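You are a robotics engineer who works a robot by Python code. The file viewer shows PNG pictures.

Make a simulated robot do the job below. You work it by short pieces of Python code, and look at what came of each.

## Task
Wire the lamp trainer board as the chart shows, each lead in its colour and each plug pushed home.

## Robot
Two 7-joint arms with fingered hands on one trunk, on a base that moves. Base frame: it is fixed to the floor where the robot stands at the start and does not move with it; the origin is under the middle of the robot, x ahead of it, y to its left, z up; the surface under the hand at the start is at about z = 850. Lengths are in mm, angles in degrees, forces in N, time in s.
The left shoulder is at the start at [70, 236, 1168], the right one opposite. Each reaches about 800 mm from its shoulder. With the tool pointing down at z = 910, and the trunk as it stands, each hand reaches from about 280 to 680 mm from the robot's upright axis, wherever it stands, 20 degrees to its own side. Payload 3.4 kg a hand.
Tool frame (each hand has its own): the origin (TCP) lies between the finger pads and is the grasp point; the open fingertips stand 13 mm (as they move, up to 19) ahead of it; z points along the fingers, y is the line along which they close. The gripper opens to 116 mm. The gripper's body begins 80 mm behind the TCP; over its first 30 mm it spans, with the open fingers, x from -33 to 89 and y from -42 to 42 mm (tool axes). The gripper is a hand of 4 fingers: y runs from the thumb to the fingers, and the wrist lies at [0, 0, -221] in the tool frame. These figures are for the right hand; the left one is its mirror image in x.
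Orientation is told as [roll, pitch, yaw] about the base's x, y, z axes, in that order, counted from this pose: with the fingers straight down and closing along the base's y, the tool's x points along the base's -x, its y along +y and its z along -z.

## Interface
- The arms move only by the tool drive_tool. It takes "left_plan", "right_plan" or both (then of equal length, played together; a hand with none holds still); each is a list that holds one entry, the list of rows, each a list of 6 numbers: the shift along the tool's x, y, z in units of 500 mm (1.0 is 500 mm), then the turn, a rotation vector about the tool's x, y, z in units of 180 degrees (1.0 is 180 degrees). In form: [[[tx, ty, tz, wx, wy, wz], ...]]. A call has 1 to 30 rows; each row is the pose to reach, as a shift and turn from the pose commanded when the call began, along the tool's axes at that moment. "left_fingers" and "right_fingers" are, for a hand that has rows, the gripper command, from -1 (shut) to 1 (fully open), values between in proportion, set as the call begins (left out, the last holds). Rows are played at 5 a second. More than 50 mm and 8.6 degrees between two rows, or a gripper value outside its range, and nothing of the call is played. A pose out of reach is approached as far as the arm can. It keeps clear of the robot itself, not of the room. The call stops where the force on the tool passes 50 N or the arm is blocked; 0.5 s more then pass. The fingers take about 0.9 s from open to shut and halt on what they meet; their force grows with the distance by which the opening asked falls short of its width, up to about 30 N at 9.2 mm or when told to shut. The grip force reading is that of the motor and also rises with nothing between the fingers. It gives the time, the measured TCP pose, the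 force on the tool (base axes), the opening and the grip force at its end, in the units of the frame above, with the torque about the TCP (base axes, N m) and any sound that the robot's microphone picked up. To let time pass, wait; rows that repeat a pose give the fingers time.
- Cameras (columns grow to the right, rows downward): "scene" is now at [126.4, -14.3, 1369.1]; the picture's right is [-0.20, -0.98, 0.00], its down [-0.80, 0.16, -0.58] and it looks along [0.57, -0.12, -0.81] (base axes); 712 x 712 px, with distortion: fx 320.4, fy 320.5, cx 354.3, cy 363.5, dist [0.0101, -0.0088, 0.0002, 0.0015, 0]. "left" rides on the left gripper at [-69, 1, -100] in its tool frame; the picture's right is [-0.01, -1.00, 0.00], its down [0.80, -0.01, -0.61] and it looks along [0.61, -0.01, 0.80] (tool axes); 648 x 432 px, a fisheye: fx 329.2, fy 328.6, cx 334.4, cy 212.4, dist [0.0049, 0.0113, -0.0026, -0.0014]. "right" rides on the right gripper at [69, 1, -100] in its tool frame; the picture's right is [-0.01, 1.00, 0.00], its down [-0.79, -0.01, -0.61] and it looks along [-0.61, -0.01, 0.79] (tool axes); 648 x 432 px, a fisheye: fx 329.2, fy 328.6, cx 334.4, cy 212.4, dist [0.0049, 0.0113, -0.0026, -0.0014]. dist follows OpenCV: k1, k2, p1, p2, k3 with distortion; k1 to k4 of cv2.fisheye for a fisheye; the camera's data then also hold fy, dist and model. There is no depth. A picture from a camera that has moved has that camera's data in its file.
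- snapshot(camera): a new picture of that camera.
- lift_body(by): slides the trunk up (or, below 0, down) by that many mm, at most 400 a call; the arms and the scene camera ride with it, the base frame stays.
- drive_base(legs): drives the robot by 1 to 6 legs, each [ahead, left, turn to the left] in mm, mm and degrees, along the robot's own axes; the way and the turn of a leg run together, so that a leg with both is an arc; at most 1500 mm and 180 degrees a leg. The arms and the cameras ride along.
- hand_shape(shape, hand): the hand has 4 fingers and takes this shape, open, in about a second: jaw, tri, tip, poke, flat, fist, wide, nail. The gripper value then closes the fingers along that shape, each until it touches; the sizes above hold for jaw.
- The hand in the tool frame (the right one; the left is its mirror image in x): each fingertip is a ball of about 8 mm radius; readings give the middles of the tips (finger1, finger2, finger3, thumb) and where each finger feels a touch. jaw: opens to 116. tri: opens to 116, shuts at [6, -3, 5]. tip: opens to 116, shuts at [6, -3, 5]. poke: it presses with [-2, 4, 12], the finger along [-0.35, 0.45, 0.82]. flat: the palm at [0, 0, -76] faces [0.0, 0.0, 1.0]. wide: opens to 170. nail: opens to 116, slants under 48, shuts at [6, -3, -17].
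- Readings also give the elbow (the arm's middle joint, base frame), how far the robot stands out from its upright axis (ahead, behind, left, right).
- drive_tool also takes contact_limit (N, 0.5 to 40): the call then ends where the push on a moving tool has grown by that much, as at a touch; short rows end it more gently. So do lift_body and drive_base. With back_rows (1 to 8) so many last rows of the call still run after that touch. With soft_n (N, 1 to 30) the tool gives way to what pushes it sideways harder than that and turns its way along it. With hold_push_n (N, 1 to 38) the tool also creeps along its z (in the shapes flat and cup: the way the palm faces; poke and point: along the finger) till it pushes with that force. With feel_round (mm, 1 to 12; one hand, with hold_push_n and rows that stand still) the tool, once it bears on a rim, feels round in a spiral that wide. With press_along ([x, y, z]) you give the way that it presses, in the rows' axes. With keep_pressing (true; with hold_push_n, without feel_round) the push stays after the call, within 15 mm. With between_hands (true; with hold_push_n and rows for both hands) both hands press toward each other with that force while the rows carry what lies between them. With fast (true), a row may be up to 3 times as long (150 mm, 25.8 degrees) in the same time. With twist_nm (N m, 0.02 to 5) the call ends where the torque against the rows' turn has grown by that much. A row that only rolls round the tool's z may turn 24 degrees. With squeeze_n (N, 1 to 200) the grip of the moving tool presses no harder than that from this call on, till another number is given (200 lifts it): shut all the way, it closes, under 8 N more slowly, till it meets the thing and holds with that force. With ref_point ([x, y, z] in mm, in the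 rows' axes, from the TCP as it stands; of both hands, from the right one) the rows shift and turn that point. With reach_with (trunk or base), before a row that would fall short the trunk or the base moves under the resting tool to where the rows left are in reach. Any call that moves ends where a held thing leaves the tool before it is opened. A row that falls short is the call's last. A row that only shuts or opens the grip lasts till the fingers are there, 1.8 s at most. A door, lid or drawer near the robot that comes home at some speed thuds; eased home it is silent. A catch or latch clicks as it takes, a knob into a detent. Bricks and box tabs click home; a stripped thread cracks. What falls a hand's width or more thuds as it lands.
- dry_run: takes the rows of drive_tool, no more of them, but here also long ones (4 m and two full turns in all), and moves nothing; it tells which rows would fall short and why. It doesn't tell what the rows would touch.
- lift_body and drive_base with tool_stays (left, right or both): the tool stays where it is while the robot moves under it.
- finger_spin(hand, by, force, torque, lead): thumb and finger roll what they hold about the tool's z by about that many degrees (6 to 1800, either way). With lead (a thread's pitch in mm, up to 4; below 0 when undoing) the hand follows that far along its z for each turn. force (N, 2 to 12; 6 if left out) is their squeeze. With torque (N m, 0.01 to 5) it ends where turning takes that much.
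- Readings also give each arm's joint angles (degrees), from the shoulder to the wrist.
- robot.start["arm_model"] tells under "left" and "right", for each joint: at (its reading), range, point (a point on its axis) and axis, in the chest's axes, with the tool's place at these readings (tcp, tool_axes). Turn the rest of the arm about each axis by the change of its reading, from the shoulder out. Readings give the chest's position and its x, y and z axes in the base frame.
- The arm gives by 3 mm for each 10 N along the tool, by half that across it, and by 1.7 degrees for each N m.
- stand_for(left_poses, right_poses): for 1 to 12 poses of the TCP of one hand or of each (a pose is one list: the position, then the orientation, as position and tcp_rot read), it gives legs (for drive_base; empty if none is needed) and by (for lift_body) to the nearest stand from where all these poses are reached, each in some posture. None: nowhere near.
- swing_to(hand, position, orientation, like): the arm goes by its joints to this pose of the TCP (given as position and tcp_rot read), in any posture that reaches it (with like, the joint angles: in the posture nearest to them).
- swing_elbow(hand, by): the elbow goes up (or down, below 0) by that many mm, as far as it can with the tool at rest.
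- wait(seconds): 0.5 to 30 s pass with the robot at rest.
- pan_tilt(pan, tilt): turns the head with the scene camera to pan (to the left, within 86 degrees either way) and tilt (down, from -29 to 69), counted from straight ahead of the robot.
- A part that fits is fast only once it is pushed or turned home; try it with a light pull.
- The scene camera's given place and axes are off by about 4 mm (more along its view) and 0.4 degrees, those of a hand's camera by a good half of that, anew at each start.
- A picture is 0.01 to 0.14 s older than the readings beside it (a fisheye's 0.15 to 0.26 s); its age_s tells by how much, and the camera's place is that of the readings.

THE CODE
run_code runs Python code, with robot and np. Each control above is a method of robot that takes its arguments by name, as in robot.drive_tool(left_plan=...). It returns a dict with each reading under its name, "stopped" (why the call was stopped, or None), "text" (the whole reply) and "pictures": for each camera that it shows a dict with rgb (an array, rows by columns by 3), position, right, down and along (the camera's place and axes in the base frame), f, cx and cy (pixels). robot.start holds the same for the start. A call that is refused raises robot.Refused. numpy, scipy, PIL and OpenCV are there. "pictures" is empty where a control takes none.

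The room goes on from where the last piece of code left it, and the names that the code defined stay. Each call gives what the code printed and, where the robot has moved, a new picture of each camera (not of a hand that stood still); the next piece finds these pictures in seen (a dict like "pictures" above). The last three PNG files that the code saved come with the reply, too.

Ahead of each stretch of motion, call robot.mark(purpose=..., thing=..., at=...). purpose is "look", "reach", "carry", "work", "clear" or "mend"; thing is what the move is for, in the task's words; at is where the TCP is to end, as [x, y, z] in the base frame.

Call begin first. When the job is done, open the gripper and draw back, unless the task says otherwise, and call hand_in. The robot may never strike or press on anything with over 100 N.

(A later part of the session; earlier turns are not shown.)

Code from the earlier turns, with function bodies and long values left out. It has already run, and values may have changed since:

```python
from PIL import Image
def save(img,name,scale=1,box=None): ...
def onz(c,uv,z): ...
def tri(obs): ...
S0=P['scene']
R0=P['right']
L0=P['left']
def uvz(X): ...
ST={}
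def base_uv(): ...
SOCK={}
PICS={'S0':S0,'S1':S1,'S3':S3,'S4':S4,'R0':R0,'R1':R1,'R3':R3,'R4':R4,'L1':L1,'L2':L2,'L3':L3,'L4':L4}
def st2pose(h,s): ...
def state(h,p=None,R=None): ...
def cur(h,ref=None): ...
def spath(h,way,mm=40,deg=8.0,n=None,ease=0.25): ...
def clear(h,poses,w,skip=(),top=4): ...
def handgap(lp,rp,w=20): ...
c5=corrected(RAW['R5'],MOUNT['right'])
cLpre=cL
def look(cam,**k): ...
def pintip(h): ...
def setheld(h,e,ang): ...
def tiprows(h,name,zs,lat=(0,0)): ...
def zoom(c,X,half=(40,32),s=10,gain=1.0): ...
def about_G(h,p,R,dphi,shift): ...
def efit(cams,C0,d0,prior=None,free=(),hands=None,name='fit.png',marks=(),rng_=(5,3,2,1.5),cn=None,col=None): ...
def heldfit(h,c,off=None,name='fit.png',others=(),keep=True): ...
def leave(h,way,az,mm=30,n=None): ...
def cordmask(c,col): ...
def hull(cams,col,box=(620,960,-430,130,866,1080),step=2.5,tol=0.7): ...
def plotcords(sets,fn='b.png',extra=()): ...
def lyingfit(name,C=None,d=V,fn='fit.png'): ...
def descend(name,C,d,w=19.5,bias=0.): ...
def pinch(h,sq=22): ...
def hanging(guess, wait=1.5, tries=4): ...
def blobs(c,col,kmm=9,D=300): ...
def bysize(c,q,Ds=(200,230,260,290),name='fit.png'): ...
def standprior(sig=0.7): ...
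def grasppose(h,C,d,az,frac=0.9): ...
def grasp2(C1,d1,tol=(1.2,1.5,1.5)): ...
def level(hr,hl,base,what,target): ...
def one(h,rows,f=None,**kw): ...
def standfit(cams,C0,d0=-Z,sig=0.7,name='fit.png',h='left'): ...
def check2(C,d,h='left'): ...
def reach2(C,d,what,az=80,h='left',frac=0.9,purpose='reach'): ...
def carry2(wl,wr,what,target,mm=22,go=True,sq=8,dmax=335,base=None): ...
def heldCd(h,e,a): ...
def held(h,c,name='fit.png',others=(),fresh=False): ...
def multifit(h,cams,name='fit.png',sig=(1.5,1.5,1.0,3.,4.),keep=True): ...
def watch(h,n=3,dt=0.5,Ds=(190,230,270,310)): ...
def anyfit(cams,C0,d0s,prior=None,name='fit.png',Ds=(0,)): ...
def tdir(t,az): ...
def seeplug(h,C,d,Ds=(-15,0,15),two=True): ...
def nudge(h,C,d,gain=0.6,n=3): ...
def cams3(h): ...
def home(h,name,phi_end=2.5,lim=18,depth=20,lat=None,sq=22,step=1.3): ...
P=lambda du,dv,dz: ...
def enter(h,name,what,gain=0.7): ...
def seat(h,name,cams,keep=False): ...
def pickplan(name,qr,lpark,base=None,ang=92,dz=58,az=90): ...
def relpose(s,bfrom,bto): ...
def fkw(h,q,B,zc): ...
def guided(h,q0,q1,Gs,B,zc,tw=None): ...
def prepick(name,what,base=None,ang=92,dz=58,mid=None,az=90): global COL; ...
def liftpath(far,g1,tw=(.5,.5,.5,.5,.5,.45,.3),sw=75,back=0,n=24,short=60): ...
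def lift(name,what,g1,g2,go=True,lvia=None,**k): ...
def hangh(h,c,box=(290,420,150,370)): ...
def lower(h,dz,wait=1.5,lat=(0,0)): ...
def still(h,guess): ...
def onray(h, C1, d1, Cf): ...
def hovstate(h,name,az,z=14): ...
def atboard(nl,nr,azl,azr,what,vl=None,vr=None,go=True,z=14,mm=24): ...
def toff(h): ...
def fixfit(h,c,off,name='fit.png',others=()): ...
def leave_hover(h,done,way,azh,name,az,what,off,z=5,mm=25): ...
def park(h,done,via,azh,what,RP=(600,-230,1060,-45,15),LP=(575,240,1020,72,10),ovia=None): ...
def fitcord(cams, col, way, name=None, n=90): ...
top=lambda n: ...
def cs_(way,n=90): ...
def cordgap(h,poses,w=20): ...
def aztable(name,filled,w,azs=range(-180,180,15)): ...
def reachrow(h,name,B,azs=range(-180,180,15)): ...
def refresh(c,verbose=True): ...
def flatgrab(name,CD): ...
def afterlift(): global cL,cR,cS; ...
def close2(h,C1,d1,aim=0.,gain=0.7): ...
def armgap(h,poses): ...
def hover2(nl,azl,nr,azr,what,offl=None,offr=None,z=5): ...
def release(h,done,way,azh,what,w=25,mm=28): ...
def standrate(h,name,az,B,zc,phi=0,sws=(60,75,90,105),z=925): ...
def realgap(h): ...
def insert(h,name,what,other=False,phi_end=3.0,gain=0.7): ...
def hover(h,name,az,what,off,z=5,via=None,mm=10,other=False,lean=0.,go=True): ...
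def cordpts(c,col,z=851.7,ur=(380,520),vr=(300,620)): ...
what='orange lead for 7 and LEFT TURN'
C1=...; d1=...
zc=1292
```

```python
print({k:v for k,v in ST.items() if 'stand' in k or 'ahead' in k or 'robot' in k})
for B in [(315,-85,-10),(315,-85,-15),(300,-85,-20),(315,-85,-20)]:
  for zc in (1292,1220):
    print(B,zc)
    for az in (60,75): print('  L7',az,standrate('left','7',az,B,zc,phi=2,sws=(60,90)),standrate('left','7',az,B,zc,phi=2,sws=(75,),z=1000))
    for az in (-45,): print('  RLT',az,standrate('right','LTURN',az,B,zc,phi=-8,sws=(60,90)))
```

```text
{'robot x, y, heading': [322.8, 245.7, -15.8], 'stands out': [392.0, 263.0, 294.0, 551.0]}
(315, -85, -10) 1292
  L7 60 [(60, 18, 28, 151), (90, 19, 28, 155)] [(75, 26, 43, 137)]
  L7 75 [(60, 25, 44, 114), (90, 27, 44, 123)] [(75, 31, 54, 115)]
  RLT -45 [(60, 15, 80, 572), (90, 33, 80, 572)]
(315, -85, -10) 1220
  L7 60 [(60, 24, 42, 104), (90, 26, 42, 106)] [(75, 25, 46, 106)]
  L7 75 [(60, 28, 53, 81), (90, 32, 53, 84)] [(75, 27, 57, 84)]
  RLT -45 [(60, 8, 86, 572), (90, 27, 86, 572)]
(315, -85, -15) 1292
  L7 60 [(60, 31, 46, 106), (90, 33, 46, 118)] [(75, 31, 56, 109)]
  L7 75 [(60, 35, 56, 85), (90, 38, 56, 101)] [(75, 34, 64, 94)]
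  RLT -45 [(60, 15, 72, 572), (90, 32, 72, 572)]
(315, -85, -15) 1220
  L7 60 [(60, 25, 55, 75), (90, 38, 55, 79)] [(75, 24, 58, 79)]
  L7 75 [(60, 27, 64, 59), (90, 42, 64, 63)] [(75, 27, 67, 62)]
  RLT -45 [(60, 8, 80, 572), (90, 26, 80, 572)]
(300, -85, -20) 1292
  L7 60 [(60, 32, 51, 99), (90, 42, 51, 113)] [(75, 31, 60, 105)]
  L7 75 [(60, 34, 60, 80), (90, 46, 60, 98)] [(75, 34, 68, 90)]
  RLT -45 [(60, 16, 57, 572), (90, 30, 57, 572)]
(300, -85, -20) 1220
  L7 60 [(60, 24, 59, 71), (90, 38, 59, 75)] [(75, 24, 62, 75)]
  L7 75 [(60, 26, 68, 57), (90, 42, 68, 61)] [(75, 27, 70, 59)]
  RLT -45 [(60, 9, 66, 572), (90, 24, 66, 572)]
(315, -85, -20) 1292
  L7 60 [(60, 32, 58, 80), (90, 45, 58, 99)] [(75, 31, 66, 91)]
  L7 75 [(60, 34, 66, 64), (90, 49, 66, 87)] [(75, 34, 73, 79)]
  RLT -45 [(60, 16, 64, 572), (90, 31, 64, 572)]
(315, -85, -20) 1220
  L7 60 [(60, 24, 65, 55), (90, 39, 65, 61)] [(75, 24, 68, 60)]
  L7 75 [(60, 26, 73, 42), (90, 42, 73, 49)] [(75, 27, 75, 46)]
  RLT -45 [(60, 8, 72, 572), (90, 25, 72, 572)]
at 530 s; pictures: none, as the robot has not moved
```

```python
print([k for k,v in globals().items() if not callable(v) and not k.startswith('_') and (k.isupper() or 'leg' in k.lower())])
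print({k:v for k,v in robot.start.items() if k not in('pictures','arm_model','text')})
cams={k:v for k,v in globals().items() if isinstance(v,dict) and 'rgb' in v}
for k,c in cams.items(): print(k,c['rgb'].shape[:2],uvz(np.array(c['position'])).round(),uvz(np.array(c['along'])).round(2))
```

```text
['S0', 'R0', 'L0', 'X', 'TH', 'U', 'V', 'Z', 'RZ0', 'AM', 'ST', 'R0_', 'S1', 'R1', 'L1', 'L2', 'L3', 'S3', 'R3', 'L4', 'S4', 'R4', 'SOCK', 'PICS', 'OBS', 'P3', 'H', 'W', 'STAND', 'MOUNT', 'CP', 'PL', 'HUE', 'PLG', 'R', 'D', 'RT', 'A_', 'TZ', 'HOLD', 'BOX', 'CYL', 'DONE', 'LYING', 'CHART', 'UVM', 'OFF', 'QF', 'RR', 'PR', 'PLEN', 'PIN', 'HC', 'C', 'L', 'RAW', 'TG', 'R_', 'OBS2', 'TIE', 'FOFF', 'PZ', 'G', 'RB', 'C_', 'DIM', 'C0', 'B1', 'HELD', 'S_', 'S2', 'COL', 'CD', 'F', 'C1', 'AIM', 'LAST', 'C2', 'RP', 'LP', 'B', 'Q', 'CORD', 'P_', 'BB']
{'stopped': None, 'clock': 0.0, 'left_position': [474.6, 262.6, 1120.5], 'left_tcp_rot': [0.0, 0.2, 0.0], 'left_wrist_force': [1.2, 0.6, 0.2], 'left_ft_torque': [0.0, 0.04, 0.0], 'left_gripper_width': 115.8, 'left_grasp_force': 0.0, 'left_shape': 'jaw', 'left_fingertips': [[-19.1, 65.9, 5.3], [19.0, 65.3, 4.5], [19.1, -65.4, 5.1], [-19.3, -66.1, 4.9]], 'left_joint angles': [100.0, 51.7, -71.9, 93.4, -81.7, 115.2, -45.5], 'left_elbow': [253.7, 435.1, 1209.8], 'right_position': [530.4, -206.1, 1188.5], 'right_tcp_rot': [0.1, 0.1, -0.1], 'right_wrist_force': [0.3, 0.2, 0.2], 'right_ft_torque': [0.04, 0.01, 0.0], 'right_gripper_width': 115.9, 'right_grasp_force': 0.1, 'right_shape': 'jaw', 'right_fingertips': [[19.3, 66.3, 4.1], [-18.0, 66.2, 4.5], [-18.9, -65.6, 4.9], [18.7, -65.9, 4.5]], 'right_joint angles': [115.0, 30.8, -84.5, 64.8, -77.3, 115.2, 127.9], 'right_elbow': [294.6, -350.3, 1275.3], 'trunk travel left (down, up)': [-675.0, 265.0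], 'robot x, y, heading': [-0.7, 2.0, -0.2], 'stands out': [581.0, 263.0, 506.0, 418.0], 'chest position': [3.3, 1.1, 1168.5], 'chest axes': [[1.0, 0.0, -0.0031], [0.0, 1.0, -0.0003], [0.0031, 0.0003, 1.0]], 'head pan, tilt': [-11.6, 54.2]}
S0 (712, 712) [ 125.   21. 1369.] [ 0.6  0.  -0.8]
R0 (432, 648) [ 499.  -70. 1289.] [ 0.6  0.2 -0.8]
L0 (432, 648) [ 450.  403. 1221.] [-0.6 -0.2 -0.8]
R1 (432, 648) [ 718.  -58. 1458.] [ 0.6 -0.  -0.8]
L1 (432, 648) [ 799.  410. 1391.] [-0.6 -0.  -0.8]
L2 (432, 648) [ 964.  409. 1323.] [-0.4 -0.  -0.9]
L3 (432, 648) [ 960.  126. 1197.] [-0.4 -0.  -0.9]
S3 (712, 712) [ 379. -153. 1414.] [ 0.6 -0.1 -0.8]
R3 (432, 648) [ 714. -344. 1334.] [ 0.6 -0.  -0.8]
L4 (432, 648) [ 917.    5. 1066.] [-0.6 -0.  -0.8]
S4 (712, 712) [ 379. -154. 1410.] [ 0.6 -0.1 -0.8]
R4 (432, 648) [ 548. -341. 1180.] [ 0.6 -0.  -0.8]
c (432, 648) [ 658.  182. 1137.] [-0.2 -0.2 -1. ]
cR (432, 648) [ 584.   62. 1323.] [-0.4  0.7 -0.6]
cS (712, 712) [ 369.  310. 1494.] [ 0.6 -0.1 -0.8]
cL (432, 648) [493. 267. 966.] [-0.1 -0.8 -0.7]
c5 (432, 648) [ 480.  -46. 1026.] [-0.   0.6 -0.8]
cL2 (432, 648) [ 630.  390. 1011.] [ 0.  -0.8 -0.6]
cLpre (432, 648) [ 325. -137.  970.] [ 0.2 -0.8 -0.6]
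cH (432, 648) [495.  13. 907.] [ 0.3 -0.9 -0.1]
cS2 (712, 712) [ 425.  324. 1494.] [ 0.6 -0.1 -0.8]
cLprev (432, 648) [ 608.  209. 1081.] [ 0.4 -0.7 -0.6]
at 530 s; pictures: none, as the robot has not moved
```

```python
im=np.vstack([np.hstack([L0['rgb'],cLpre['rgb']]),np.hstack([c5['rgb'],R0['rgb']])]);Image.fromarray(im).save('a.png')
save(S0['rgb'],'b.png',2)
print(len(PICS),type(PICS))
```

```text
12 <class 'dict'>
at 530 s; pictures: a.png, b.png
```

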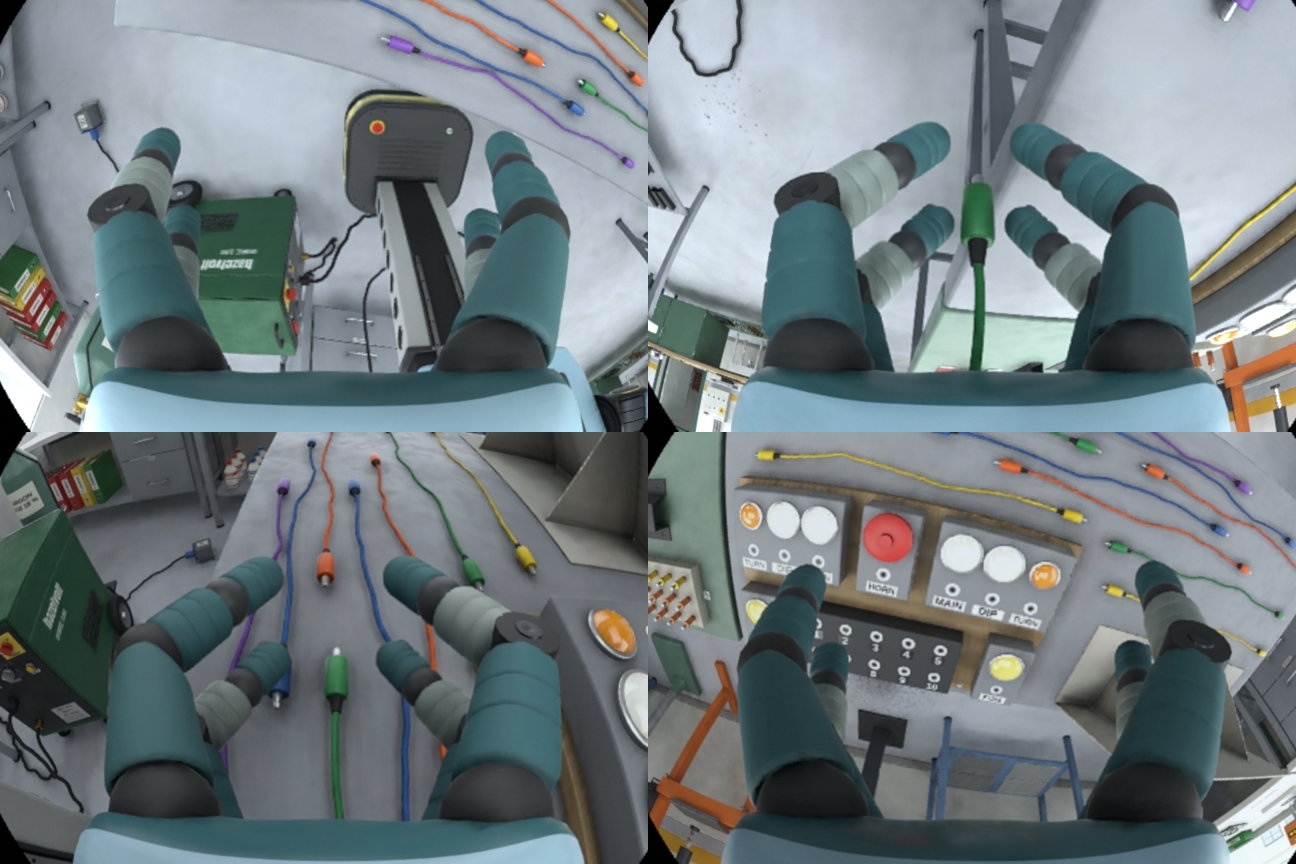

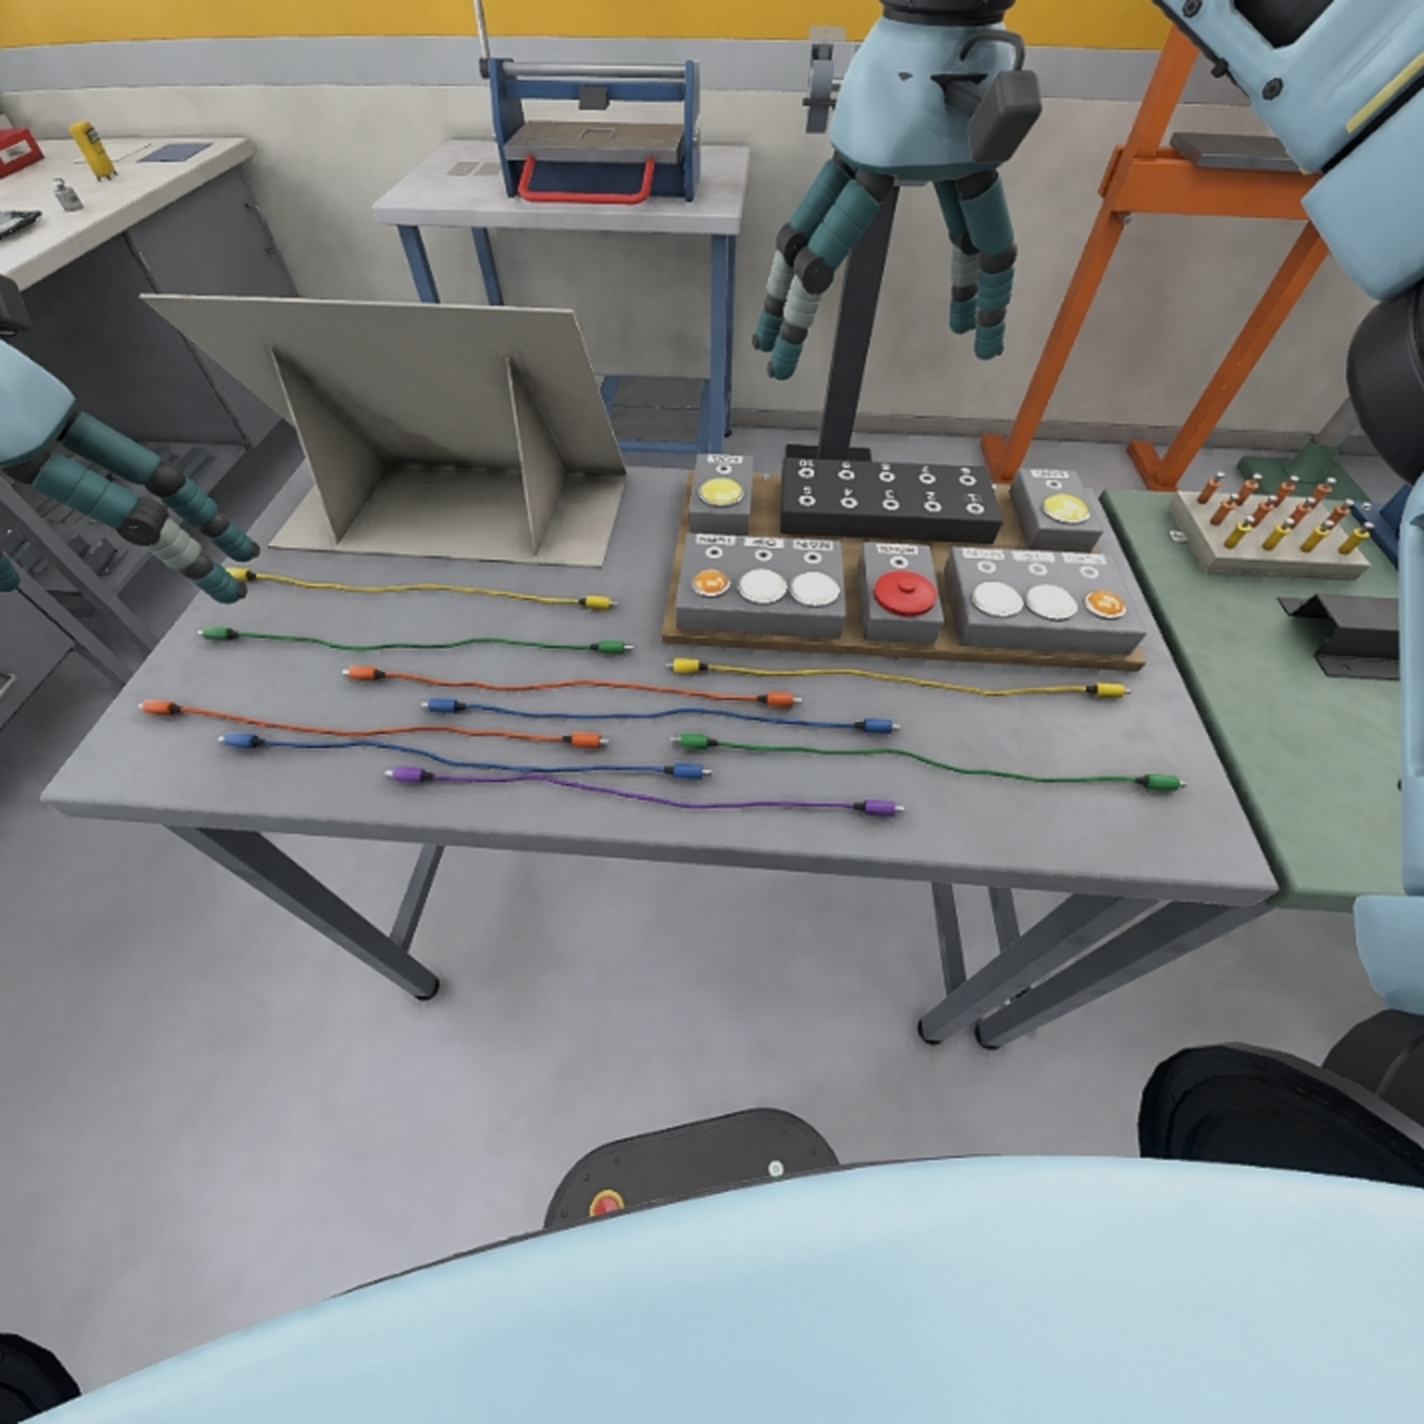

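```python
print('leg',uvz(onz(S0,(465,515),10)),uvz(onz(S0,(213,495),10)),'rail',[uvz(onz(S0,p,200)) for p in[(478,487),(470,445)]])
for z in (150,200,250):
    print(z,[onz(L0,p,z)[:2].round().tolist() for p in [(345,150),(347,110),(365,95),(400,92),(440,100),(465,112),(472,135),(467,170),(350,200),(365,214)]])
    print('   ',[onz(S0,(p[0]/2,p[1]/2),z)[:2].round().tolist() for p in [(545,1220),(565,1165),(610,1138),(750,1108),(800,1120),(838,1160)]])
print('estop',tri([(L0,(377,128)),(S0,(303.5,602))]) if 1 else 0)
```

```text
leg [ 408.1 -389.4   10. ] [403.  612.9  10. ] rail [array([ 463.6, -388.7,  200. ]), array([ 616.6, -381.3,  200. ])]
150 [[7.0, 221.0], [161.0, 218.0], [217.0, 159.0], [233.0, 41.0], [214.0, -103.0], [177.0, -205.0], [89.0, -251.0], [-63.0, -264.0], [-216.0, 195.0], [-286.0, 130.0]]
    [[137.0, 235.0], [200.0, 200.0], [221.0, 127.0], [217.0, -103.0], [185.0, -178.0], [121.0, -221.0]]
200 [[32.0, 223.0], [179.0, 220.0], [232.0, 164.0], [247.0, 52.0], [229.0, -86.0], [194.0, -183.0], [110.0, -227.0], [-35.0, -240.0], [-180.0, 198.0], [-247.0, 137.0]]
    [[137.0, 225.0], [197.0, 191.0], [217.0, 121.0], [213.0, -99.0], [182.0, -171.0], [121.0, -213.0]]
250 [[57.0, 225.0], [197.0, 222.0], [248.0, 169.0], [262.0, 62.0], [245.0, -69.0], [211.0, -161.0], [131.0, -203.0], [-6.0, -215.0], [-145.0, 201.0], [-208.0, 143.0]]
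    [[136.0, 214.0], [194.0, 183.0], [214.0, 115.0], [209.0, -95.0], [180.0, -165.0], [121.0, -204.0]]
estop (array([137.8, 126.6, 251.6]), [0.5610479510763947, 0.7516061826647109])
at 530 s; pictures: none, as the robot has not moved
```

```python
wl=[[500,175,940,85,3],[555,255,1040,86,2],[605,335,1105,87,2]]
wr=[[535,150,1235,-58,-2],[560,125,1190,-50,-5],[590,115,1120,-40,-8]]
carry2(wl,wr,what,'7',go=False)
def moved(s,b0,b1):
    a=np.radians(b1[2]-b0[2]);r=np.array(s[:2],float)-b0[:2];return np.r_[b1[0]+r[0]*np.cos(a)-r[1]*np.sin(a),b1[1]+r[0]*np.sin(a)+r[1]*np.cos(a),s[2],s[3]+b1[2]-b0[2],s[4]]
b0=np.array(base_uv());b1=np.array([312,-65,-31.])
for h,s in(('left',wl[-1]),('right',wr[-1])):
    ps=[st2pose(h,moved(s,b0,b0+(b1-b0)*t)) for t in np.linspace(0,1,20)];print(h,moved(s,b0,b1),clear(h,ps,14,top=2))
```

```text
17 [341, 324, 307, 289, 271, 252, 235, 220, 207, 199, 193, 192, 194, 202, 213, 221, 221] (48, 'wrist', 'Btip', 4) [(45.9, 'table', 'Atip', 0), (98.2, 'bB_R', 'Btip', 0)] [(118.5, 'chart', 'Afin', 14), (175.5, 'plugRTURN', 'Atip', 15)]
end q [ 95.  37. -90. 121. -82.  78.  80.] elbow [ 547.  703. 1313.] maxerr 0.0 min margin 16 low elbow 1208
end q [ 126.   64. -126.  115.  -54.   84.   -8.] elbow [ 438. -146. 1360.] maxerr 0.0 min margin 14 low elbow 1360
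every row is in reach
NOT MOVED
left [ 664.3 -150.5 1105.    71.8    2. ] [(70.0, 'chart', 'Afin', 8), (145.4, 'plugRMAIN', 'Atip', 16)]
right [ 592.2 -358.9 1120.   -55.2   -8. ] [(118.5, 'chart', 'Afin', 0), (169.0, 'plugRMAIN', 'Atip', 6)]
at 530 s; pictures: scene
```

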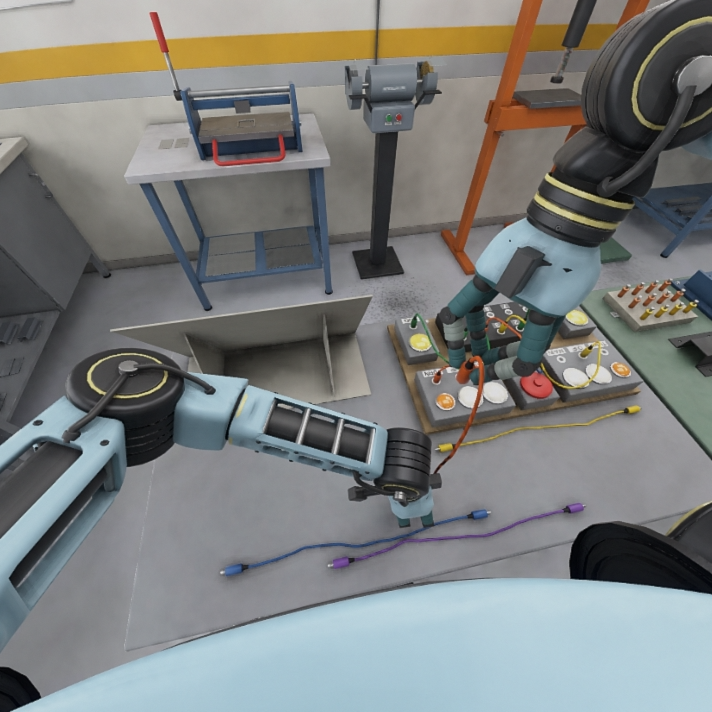

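```python
wl=[[500,185,935,85,3],[555,262,1035,86,2],[605,335,1105,87,2]]
if carry2(wl,wr,what,'7',base=(312,-65,-31)):
    cR=look('right');cL=look('left');cS=look('scene');held('right',cR,name='a.png');held('left',cL,name='b.png');print(toff('left'),toff('right'))
```

```text
17 [342, 327, 311, 295, 278, 261, 244, 229, 217, 207, 201, 198, 199, 204, 214, 221, 221] (60, 'wrist', 'Btip', 3) [(43.2, 'table', 'Atip', 0), (98.5, 'chart', 'Afin', 15)] [(118.5, 'chart', 'Afin', 14), (175.5, 'plugRTURN', 'Atip', 15)]
end q [ 96.  37. -90. 121. -82.  77.  80.] elbow [ 546.  703. 1316.] maxerr 0.0 min margin 16 low elbow 1208
end q [ 126.   64. -126.  115.  -54.   84.   -8.] elbow [ 438. -146. 1360.] maxerr 0.0 min margin 14 low elbow 1360
every row is in reach
stopped None clock 536.1 base [304.8 -65.8 -31.5] chest z 1292.4
left [ 658.  -153.2 1106.6   71.3    1.6] F [ 0.3  0.3 -0.8] w 1.2 g 8.4 q [95.6, 36.3, -89.9, 120.8, -82.4, 77.5, 80.8] el [ 702.  219. 1316.] tips [[-18.9, 5.7, 4.1], [19.1, 12.1, 5.0], [19.6, -13.2, 5.1], [-18.5, -4.3, 4.6]]
right [ 582.5 -359.7 1120.1  -55.5   -8. ] F [0.3 0.3 0.8] w 3.3 g 8.0 q [124.3, 65.9, -123.8, 115.8, -55.9, 85.0, -7.0] el [ 365. -575. 1356.] tips [[19.0, 5.4, 4.1], [-18.7, 13.0, 4.4], [-18.3, -12.4, 4.3], [19.6, -6.7, 4.2]]
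  > left_touch: [-, [19.7, 5.8, 5.0], [19.4, -8.1, 5.3], -]
  > right_touch: [-, [-19.3, 8.2, 4.0], [-18.1, -5.7, 3.6], -]
  > stops so far: 1
right reg ['7', '8', '10'] [-2.2  1.2  0. ] [0.04, 0.03, 0.1] res 0.1
left reg ['6', '7', 'LMAIN'] [ 0.7  0.6 -0.1] [0.01, 0.01, 0.06] res 0.1
scene reg ['6', 'HORN', 'LTURN'] [-0.   0.1  0. ] [-0.0, 0.0, 0.02] res 0.1
right held: off 0.4 [0.5 0.4 0.7] [ 7.9 -1. ] ([33], 7.4)
left held: off -0.8 [-1.  -0.4  0.5] [ 1.5 -3.3] ([31], 7.0)
-0.5499999999999972 0.29999999999999716
at 536 s; pictures: scene, right, left, a.png, b.png
```

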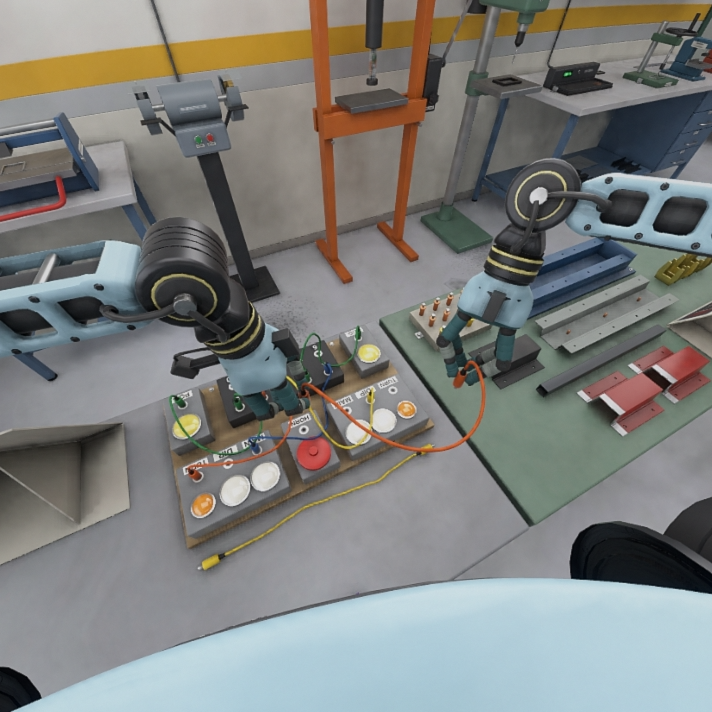

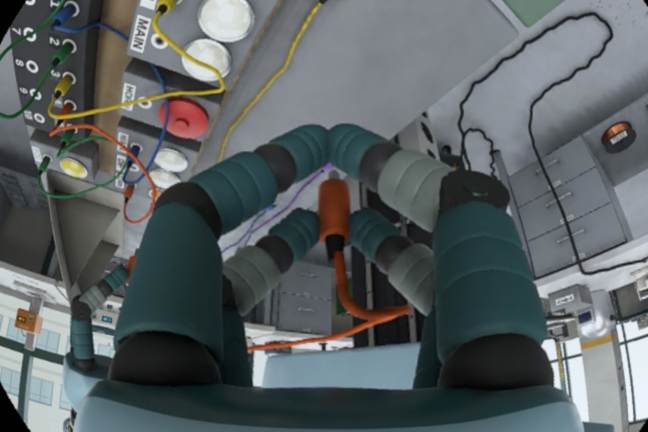

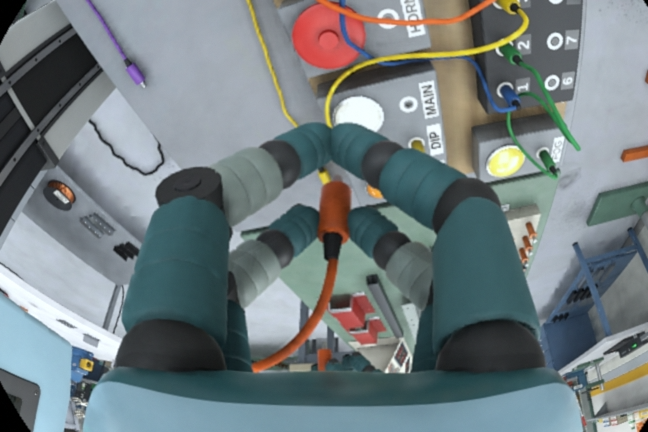

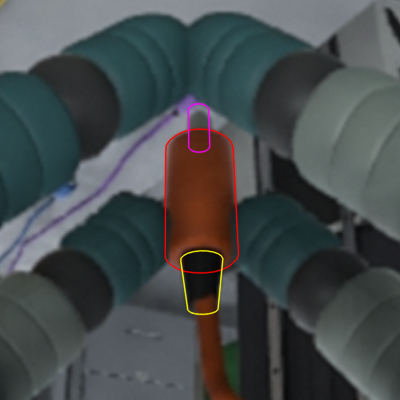

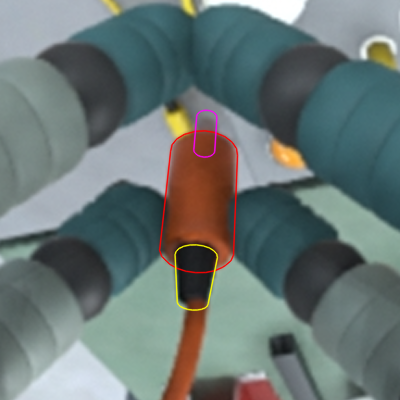

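```python
hl=hovstate('left','7',70,14);hr=hovstate('right','LTURN',-48,14);print(hl,hr)
vl=[[780,-170,1092,70,1],[866,-188,1040,70,1],hl+[1,3,45,0,0]]
vr=[[650,-358,1090,-52,-7],[700,-358,1035,-49,-7],hr+[-1,-2,45,0,0]]
atboard('7','LTURN',70,-48,what,vl,vr,go=False)
lp=spath('left',[cur('left',70)]+vl+[hl],mm=15);rp=spath('right',[cur('right',-50)]+vr+[hr],mm=15);print(cordgap('left',lp,14),cordgap('right',rp,14),armgap('left',lp))
```

```text
[ 872.1 -196.7  944.4   70.     0. ] [ 708.1 -352.7  945.   -48.    -6.4]
[ 872.1 -196.7  944.4   70.     0. ] [ 708.1 -352.7  945.   -48.    -6.4]
16 [220, 221, 222, 224, 226, 228, 231, 234, 237, 238, 236, 232, 229, 227, 226, 226] (162, 'Bfin', 'Bfin', 15) [(25.6, 'fuse', 'Atip', 13), (29.2, 'plug2', 'Bfin', 14)] [(22.3, 'hlL', 'Atip', 13), (33.7, 'plugLDIP', 'Btip', 14)]
end q [ 77.  11. -93.  48. -82.  69.  29.] elbow [ 699.   95. 1229.] maxerr 0.0 min margin 26 low elbow 1229
end q [  93.   32. -123.   72.  -56.   71.  -30.] elbow [ 514. -496. 1289.] maxerr 0.0 min margin 24 low elbow 1289
every row is in reach
NOT MOVED
{'y3': (32, 'Bfin'), 'b1': (62, 'Btip'), 'g2': (22, 'Bfin'), 'o4': (43, 'Afin')} {'y3': (37, 'Btip'), 'b1': (106, 'Bfin'), 'g2': (77, 'Afin'), 'o4': (186, 'Bfin')} 114
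at 536 s; pictures: scene
```

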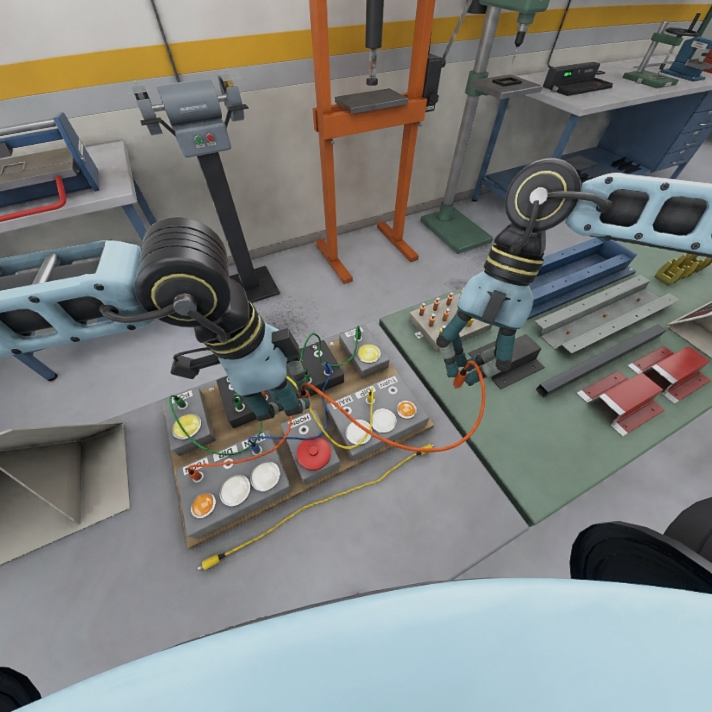

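```python
out=atboard('7','LTURN',70,-48,what,vl,vr)
if out: cL,cR,cS=out;save(cS['rgb'],'s.png',4,(220,280,500,480));print(toff('left'),toff('right'))
```

```text
[ 872.1 -196.7  944.4   70.     0. ] [ 708.1 -352.7  945.   -48.    -6.4]
16 [220, 221, 222, 224, 226, 228, 231, 234, 237, 238, 236, 232, 229, 227, 226, 226] (162, 'Bfin', 'Bfin', 15) [(25.6, 'fuse', 'Atip', 13), (29.2, 'plug2', 'Bfin', 14)] [(22.3, 'hlL', 'Atip', 13), (33.7, 'plugLDIP', 'Btip', 14)]
end q [ 77.  11. -93.  48. -82.  69.  29.] elbow [ 699.   95. 1229.] maxerr 0.0 min margin 26 low elbow 1229
end q [  93.   32. -123.   72.  -56.   71.  -30.] elbow [ 514. -496. 1289.] maxerr 0.0 min margin 24 low elbow 1289
every row is in reach
stopped None clock 540.6 base [304.7 -65.9 -31.5] chest z 1291.5
left [ 873.8 -196.1  942.9   69.9    0.3] F [0.2 0.5 0.2] w 1.2 g 8.0 q [76.7, 10.9, -92.5, 48.5, -83.6, 69.6, 29.9] el [ 699.  100. 1226.] tips [[-18.9, 5.7, 4.1], [19.1, 12.1, 5.0], [19.6, -13.2, 5.1], [-18.5, -4.3, 4.6]]
right [ 708.3 -353.9  944.1  -47.9   -6.4] F [ 0.7 -0.2  0.5] w 3.3 g 7.6 q [93.4, 33.6, -122.6, 74.9, -56.9, 70.1, -28.5] el [ 511. -506. 1291.] tips [[19.0, 5.4, 4.1], [-18.7, 13.0, 4.4], [-18.3, -12.4, 4.3], [19.6, -6.7, 4.2]]
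  > left_touch: [-, [19.0, 6.1, 4.9], [19.0, -8.1, 4.6], -]
  > right_touch: [-, [-19.1, 8.0, 4.1], [-17.8, -5.5, 3.8], -]
  > stops so far: 1
left reg ['8'] [-0.   0.4 -0.1] [0.0, -0.0, -0.0] res 0.0
right reg ['6', '7'] [-2.6 -0.4 -0.5] [-0.0, 0.04, 0.03] res 0.2
scene reg ['7', '8', '9', '10', 'HORN', 'LMAIN'] [-0.1 -0.1  0.1] [-0.01, 0.01, 0.0] res 0.2
left multi [-1.6 -0.5  0.8] [ 2.1 -2.9] ([29, 9], 17.4)
tip - socket [ 3.5  0.4 12.4] lean [3.5 1.2]
right multi [-0.9  0.4  1.8] [ 9.3 -0.7] ([33, 0], 12.2)
tip - socket [-2.5  1.2 11.6] lean [ 2.2 -1.9]
0.0 0.5499999999999972
at 541 s; pictures: scene, right, left, a.png, b.png, s.png
```

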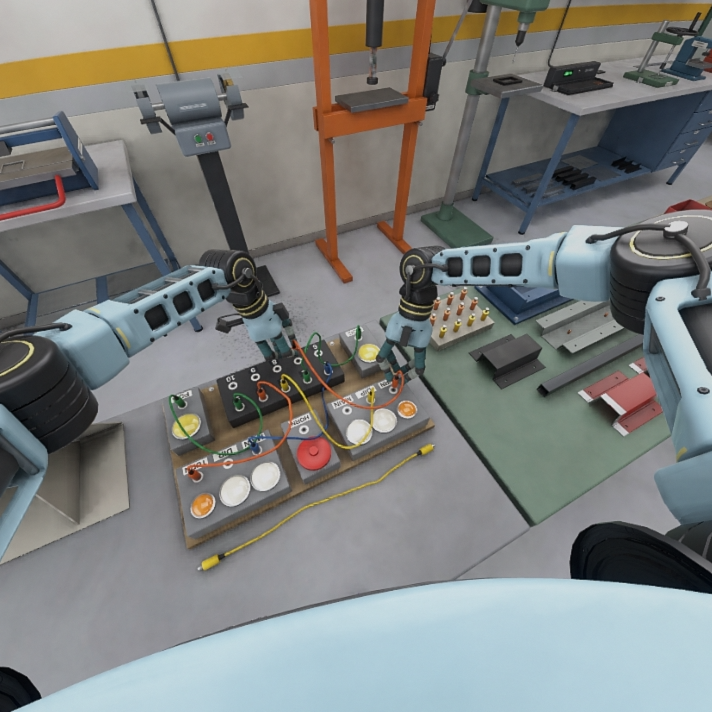

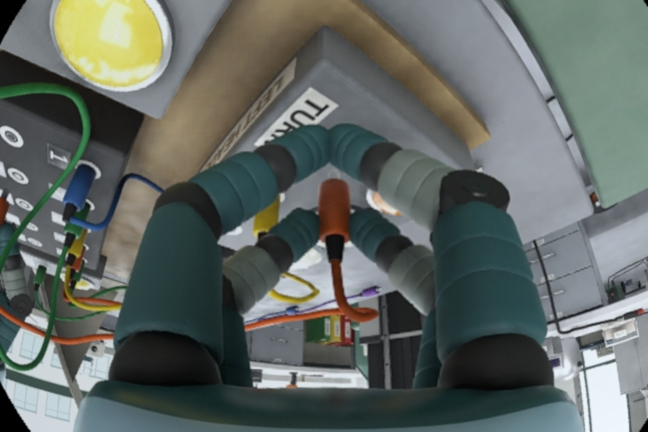

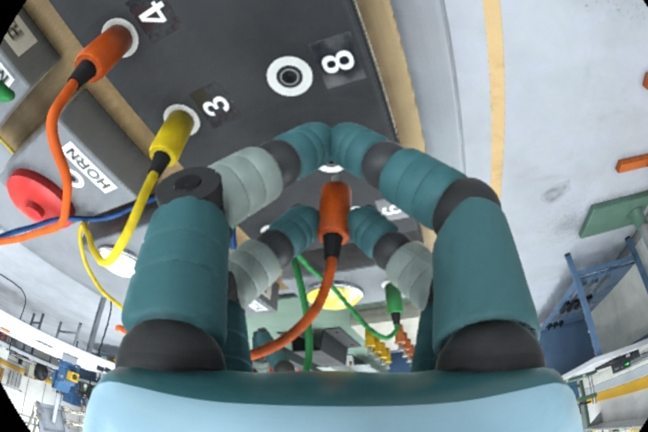

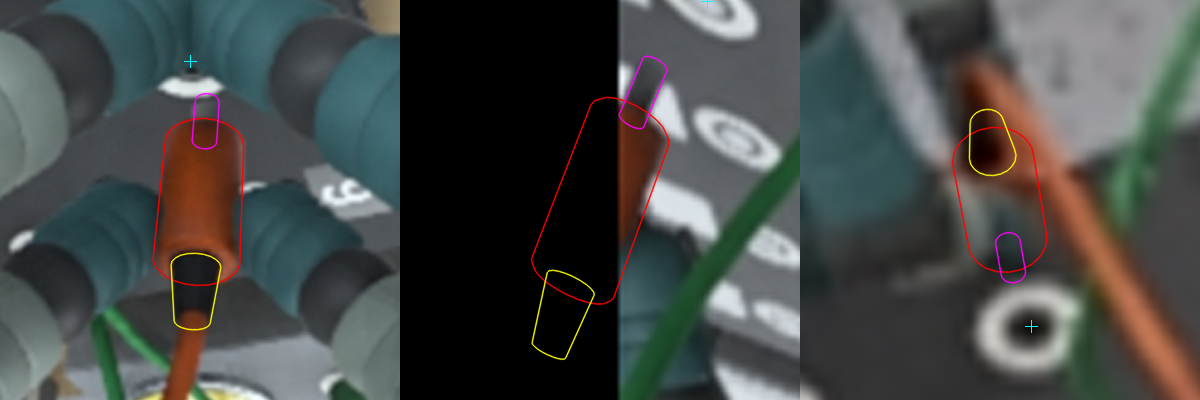

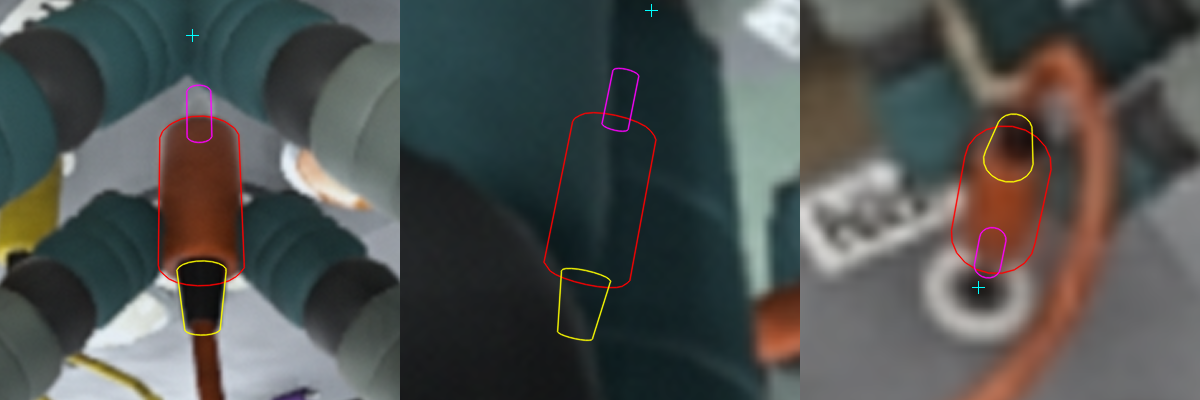

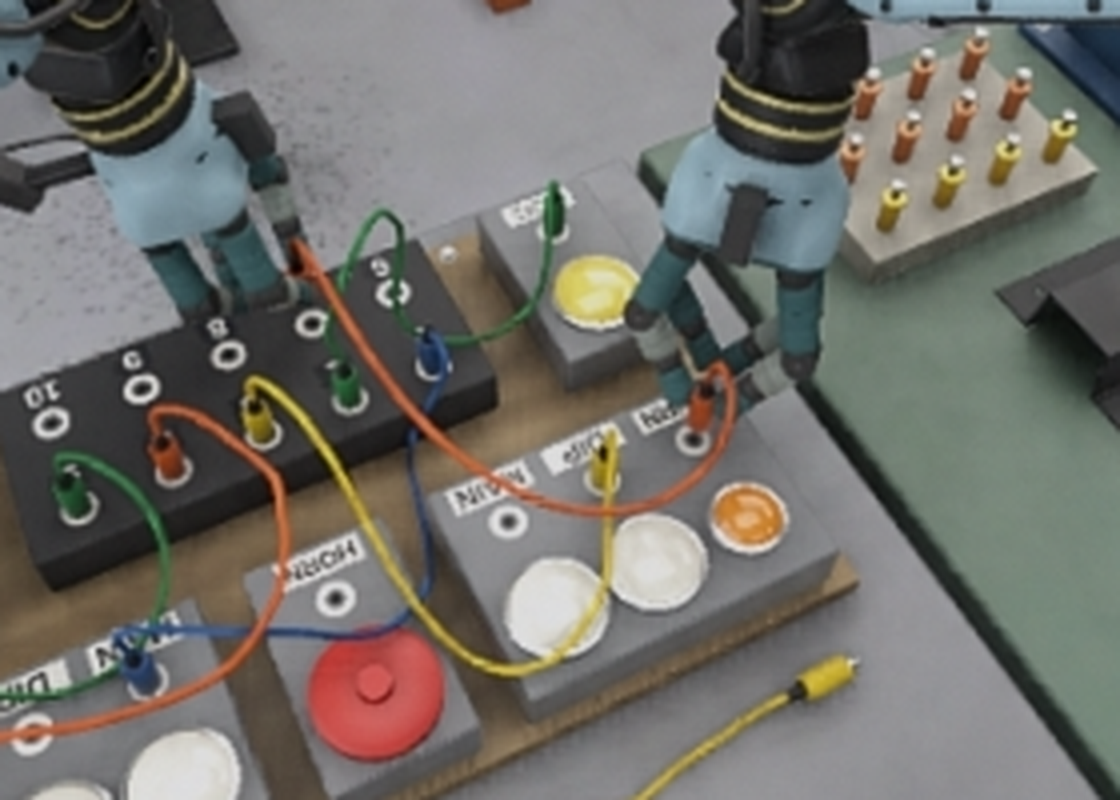

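```python
fixfit('left',cL,-0.8,None);fixfit('right',cR,0.3,None)
cL,cR,cS=hover2('7',70,'LTURN',-48,what,offl=-0.8,offr=0.3)
```

```text
left fixed-depth fit [-0.8 -0.5  0.2] [ 1.4 -2.8] ([29], 11.7)
right fixed-depth fit [0.3 0.4 0.9] [ 8.1 -0.7] ([33], 13.9)
[(14.6, 'fuse', 'Atip', 2), (27.3, 'plug2', 'Bfin', 2)] [(12.4, 'hlL', 'Atip', 4), (26.7, 'lamp-352', 'Btip', 2)] (162, 'Bfin', 'Bfin', 2)
None -0.3999999999999986 1.1000000000000014
left reg ['8', 'HORN'] [ 0.  -0.6  0.7] [0.01, 0.02, -0.03] res 0.3
right reg ['7'] [-2.3 -0.1 -0.5] [-0.02, 0.04, 0.03] res 0.3
left fixed-depth fit [-0.8 -0.4  0.2] [ 1.1 -2.8] ([29], 9.4)
tip - socket [-0.3 -1.2  7. ] lean [-0.2 -0.3]
right fixed-depth fit [0.3 0.4 0.9] [ 8.  -0.8] ([33], 15.2)
tip - socket [-0.2 -2.   7. ] lean [0.2 0.4]
at 542 s; pictures: scene, right, left, a.png, b.png
```

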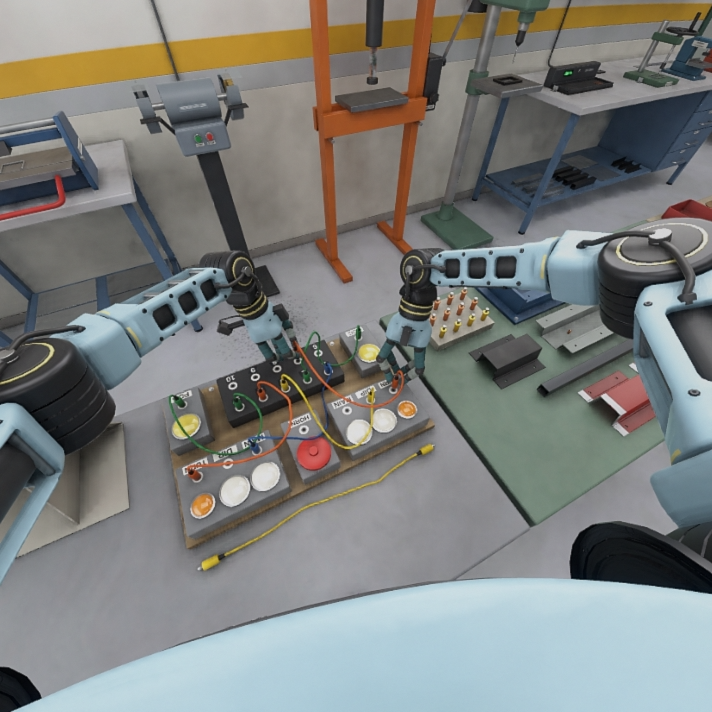

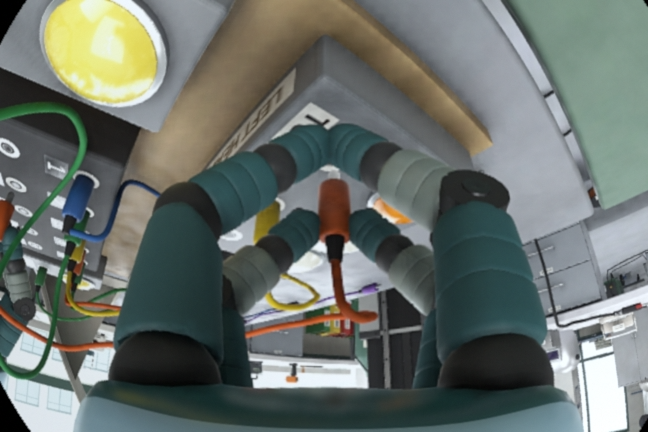

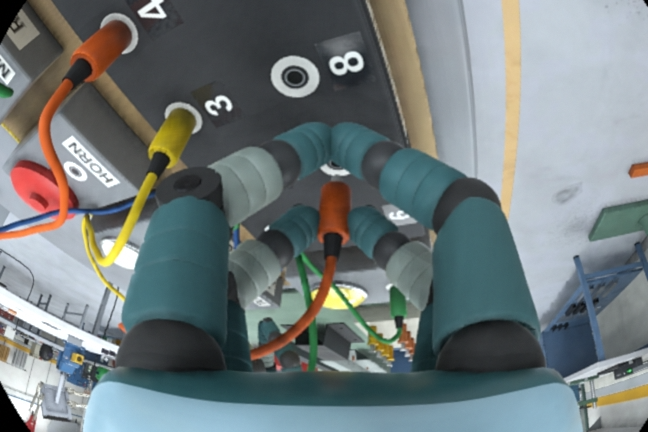

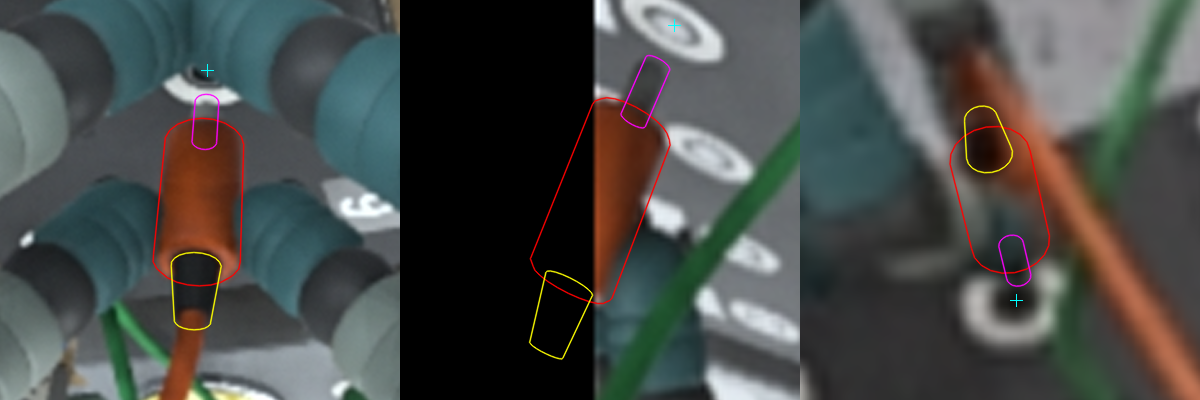

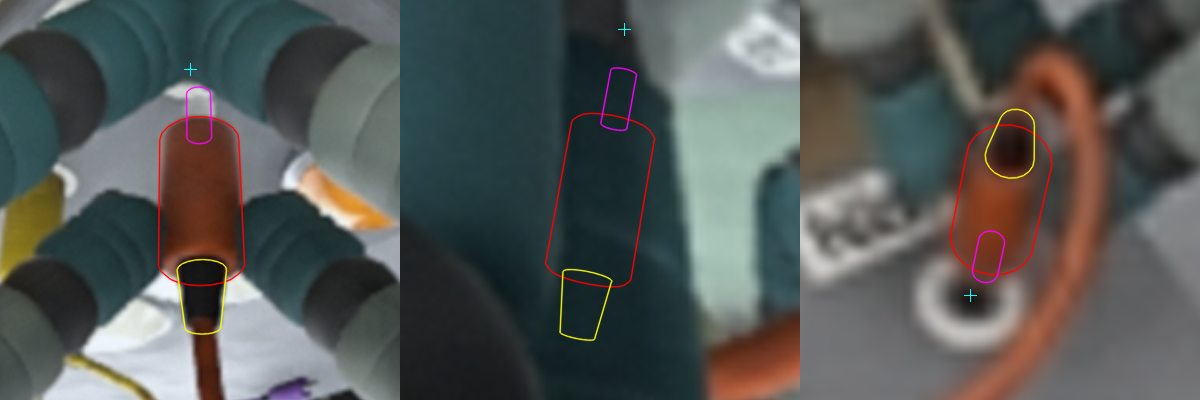

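```python
what='orange lead, plug for socket 7'
ok=insert('left','7',what,other=False,phi_end=3,gain=0.7)
```

```text
stopped None clock 544.0 base [304.7 -65.9 -31.5] chest z 1291.5
left [ 872.5 -197.7  923.9   69.7   -1.5] F [0.3 0.5 2.4] w 1.2 g 8.0 q [74.1, 6.8, -91.1, 39.2, -81.1, 70.9, 23.9] el [ 693.   80. 1212.] tips [[-18.9, 5.7, 4.1], [18.4, 9.5, 5.1], [18.9, -11.2, 4.6], [-18.5, -4.3, 4.6]]
  > left_touch: [-, [18.9, 7.6, 4.7], [18.5, -6.2, 4.9], -]
  > right_touch: [-, [-19.2, 7.5, 4.4], [-18.1, -6.3, 3.8], -]
  > stops so far: 1
left reg ['8', 'HORN'] [-0.3  0.5  0.7] [0.02, 0.04, 0.0] res 0.1
tip - socket [-0.5 -1.  -4.6]
left multi [-1.2  1.7 -0. ] [ 4.3 -7.3] ([22], 8.4)
hold point to axis [2.5 0.4 0. ] tip [ 0.2  0.1 -4.1]
stopped stopped in row 14 (left hand): the force on the tool changed by as much as was asked; the commanded pose now lies on the row's line, as far along as the tool got clock 547.9 base [304.6 -65.8 -31.5] chest z 1290.8
left [ 875.1 -197.6  918.7   70.1    2.4] F [-0.9  0.6  4.1] w 1.2 g 22.0 q [74.5, 2.7, -93.0, 34.1, -82.8, 72.0, 24.2] el [ 690.   61. 1218.] tips [[-19.1, 4.5, 4.3], [19.3, 9.7, 3.5], [18.6, -9.9, 2.6], [-19.2, -4.3, 3.0]]
  > left_touch: [-, [19.2, 9.2, 3.8], [18.5, -5.0, 4.2], -]
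  > right_touch: [-, [-18.8, 8.0, 4.1], [-18.3, -5.9, 3.8], -]
  > heard: snap
  > stops so far: 1
  > stopped in row 14 (left hand): the force on the tool changed by as much as was asked; the commanded pose now lies on the row's line, as far along as the tool got
left reg ['8', 'HORN'] [ 0.3 -0.1  0.9] [0.03, 0.06, 0.02] res 0.2
G over face 18.259776102360888
snap True
at 548 s; pictures: scene, left, b.png, fit.png, a.png
```

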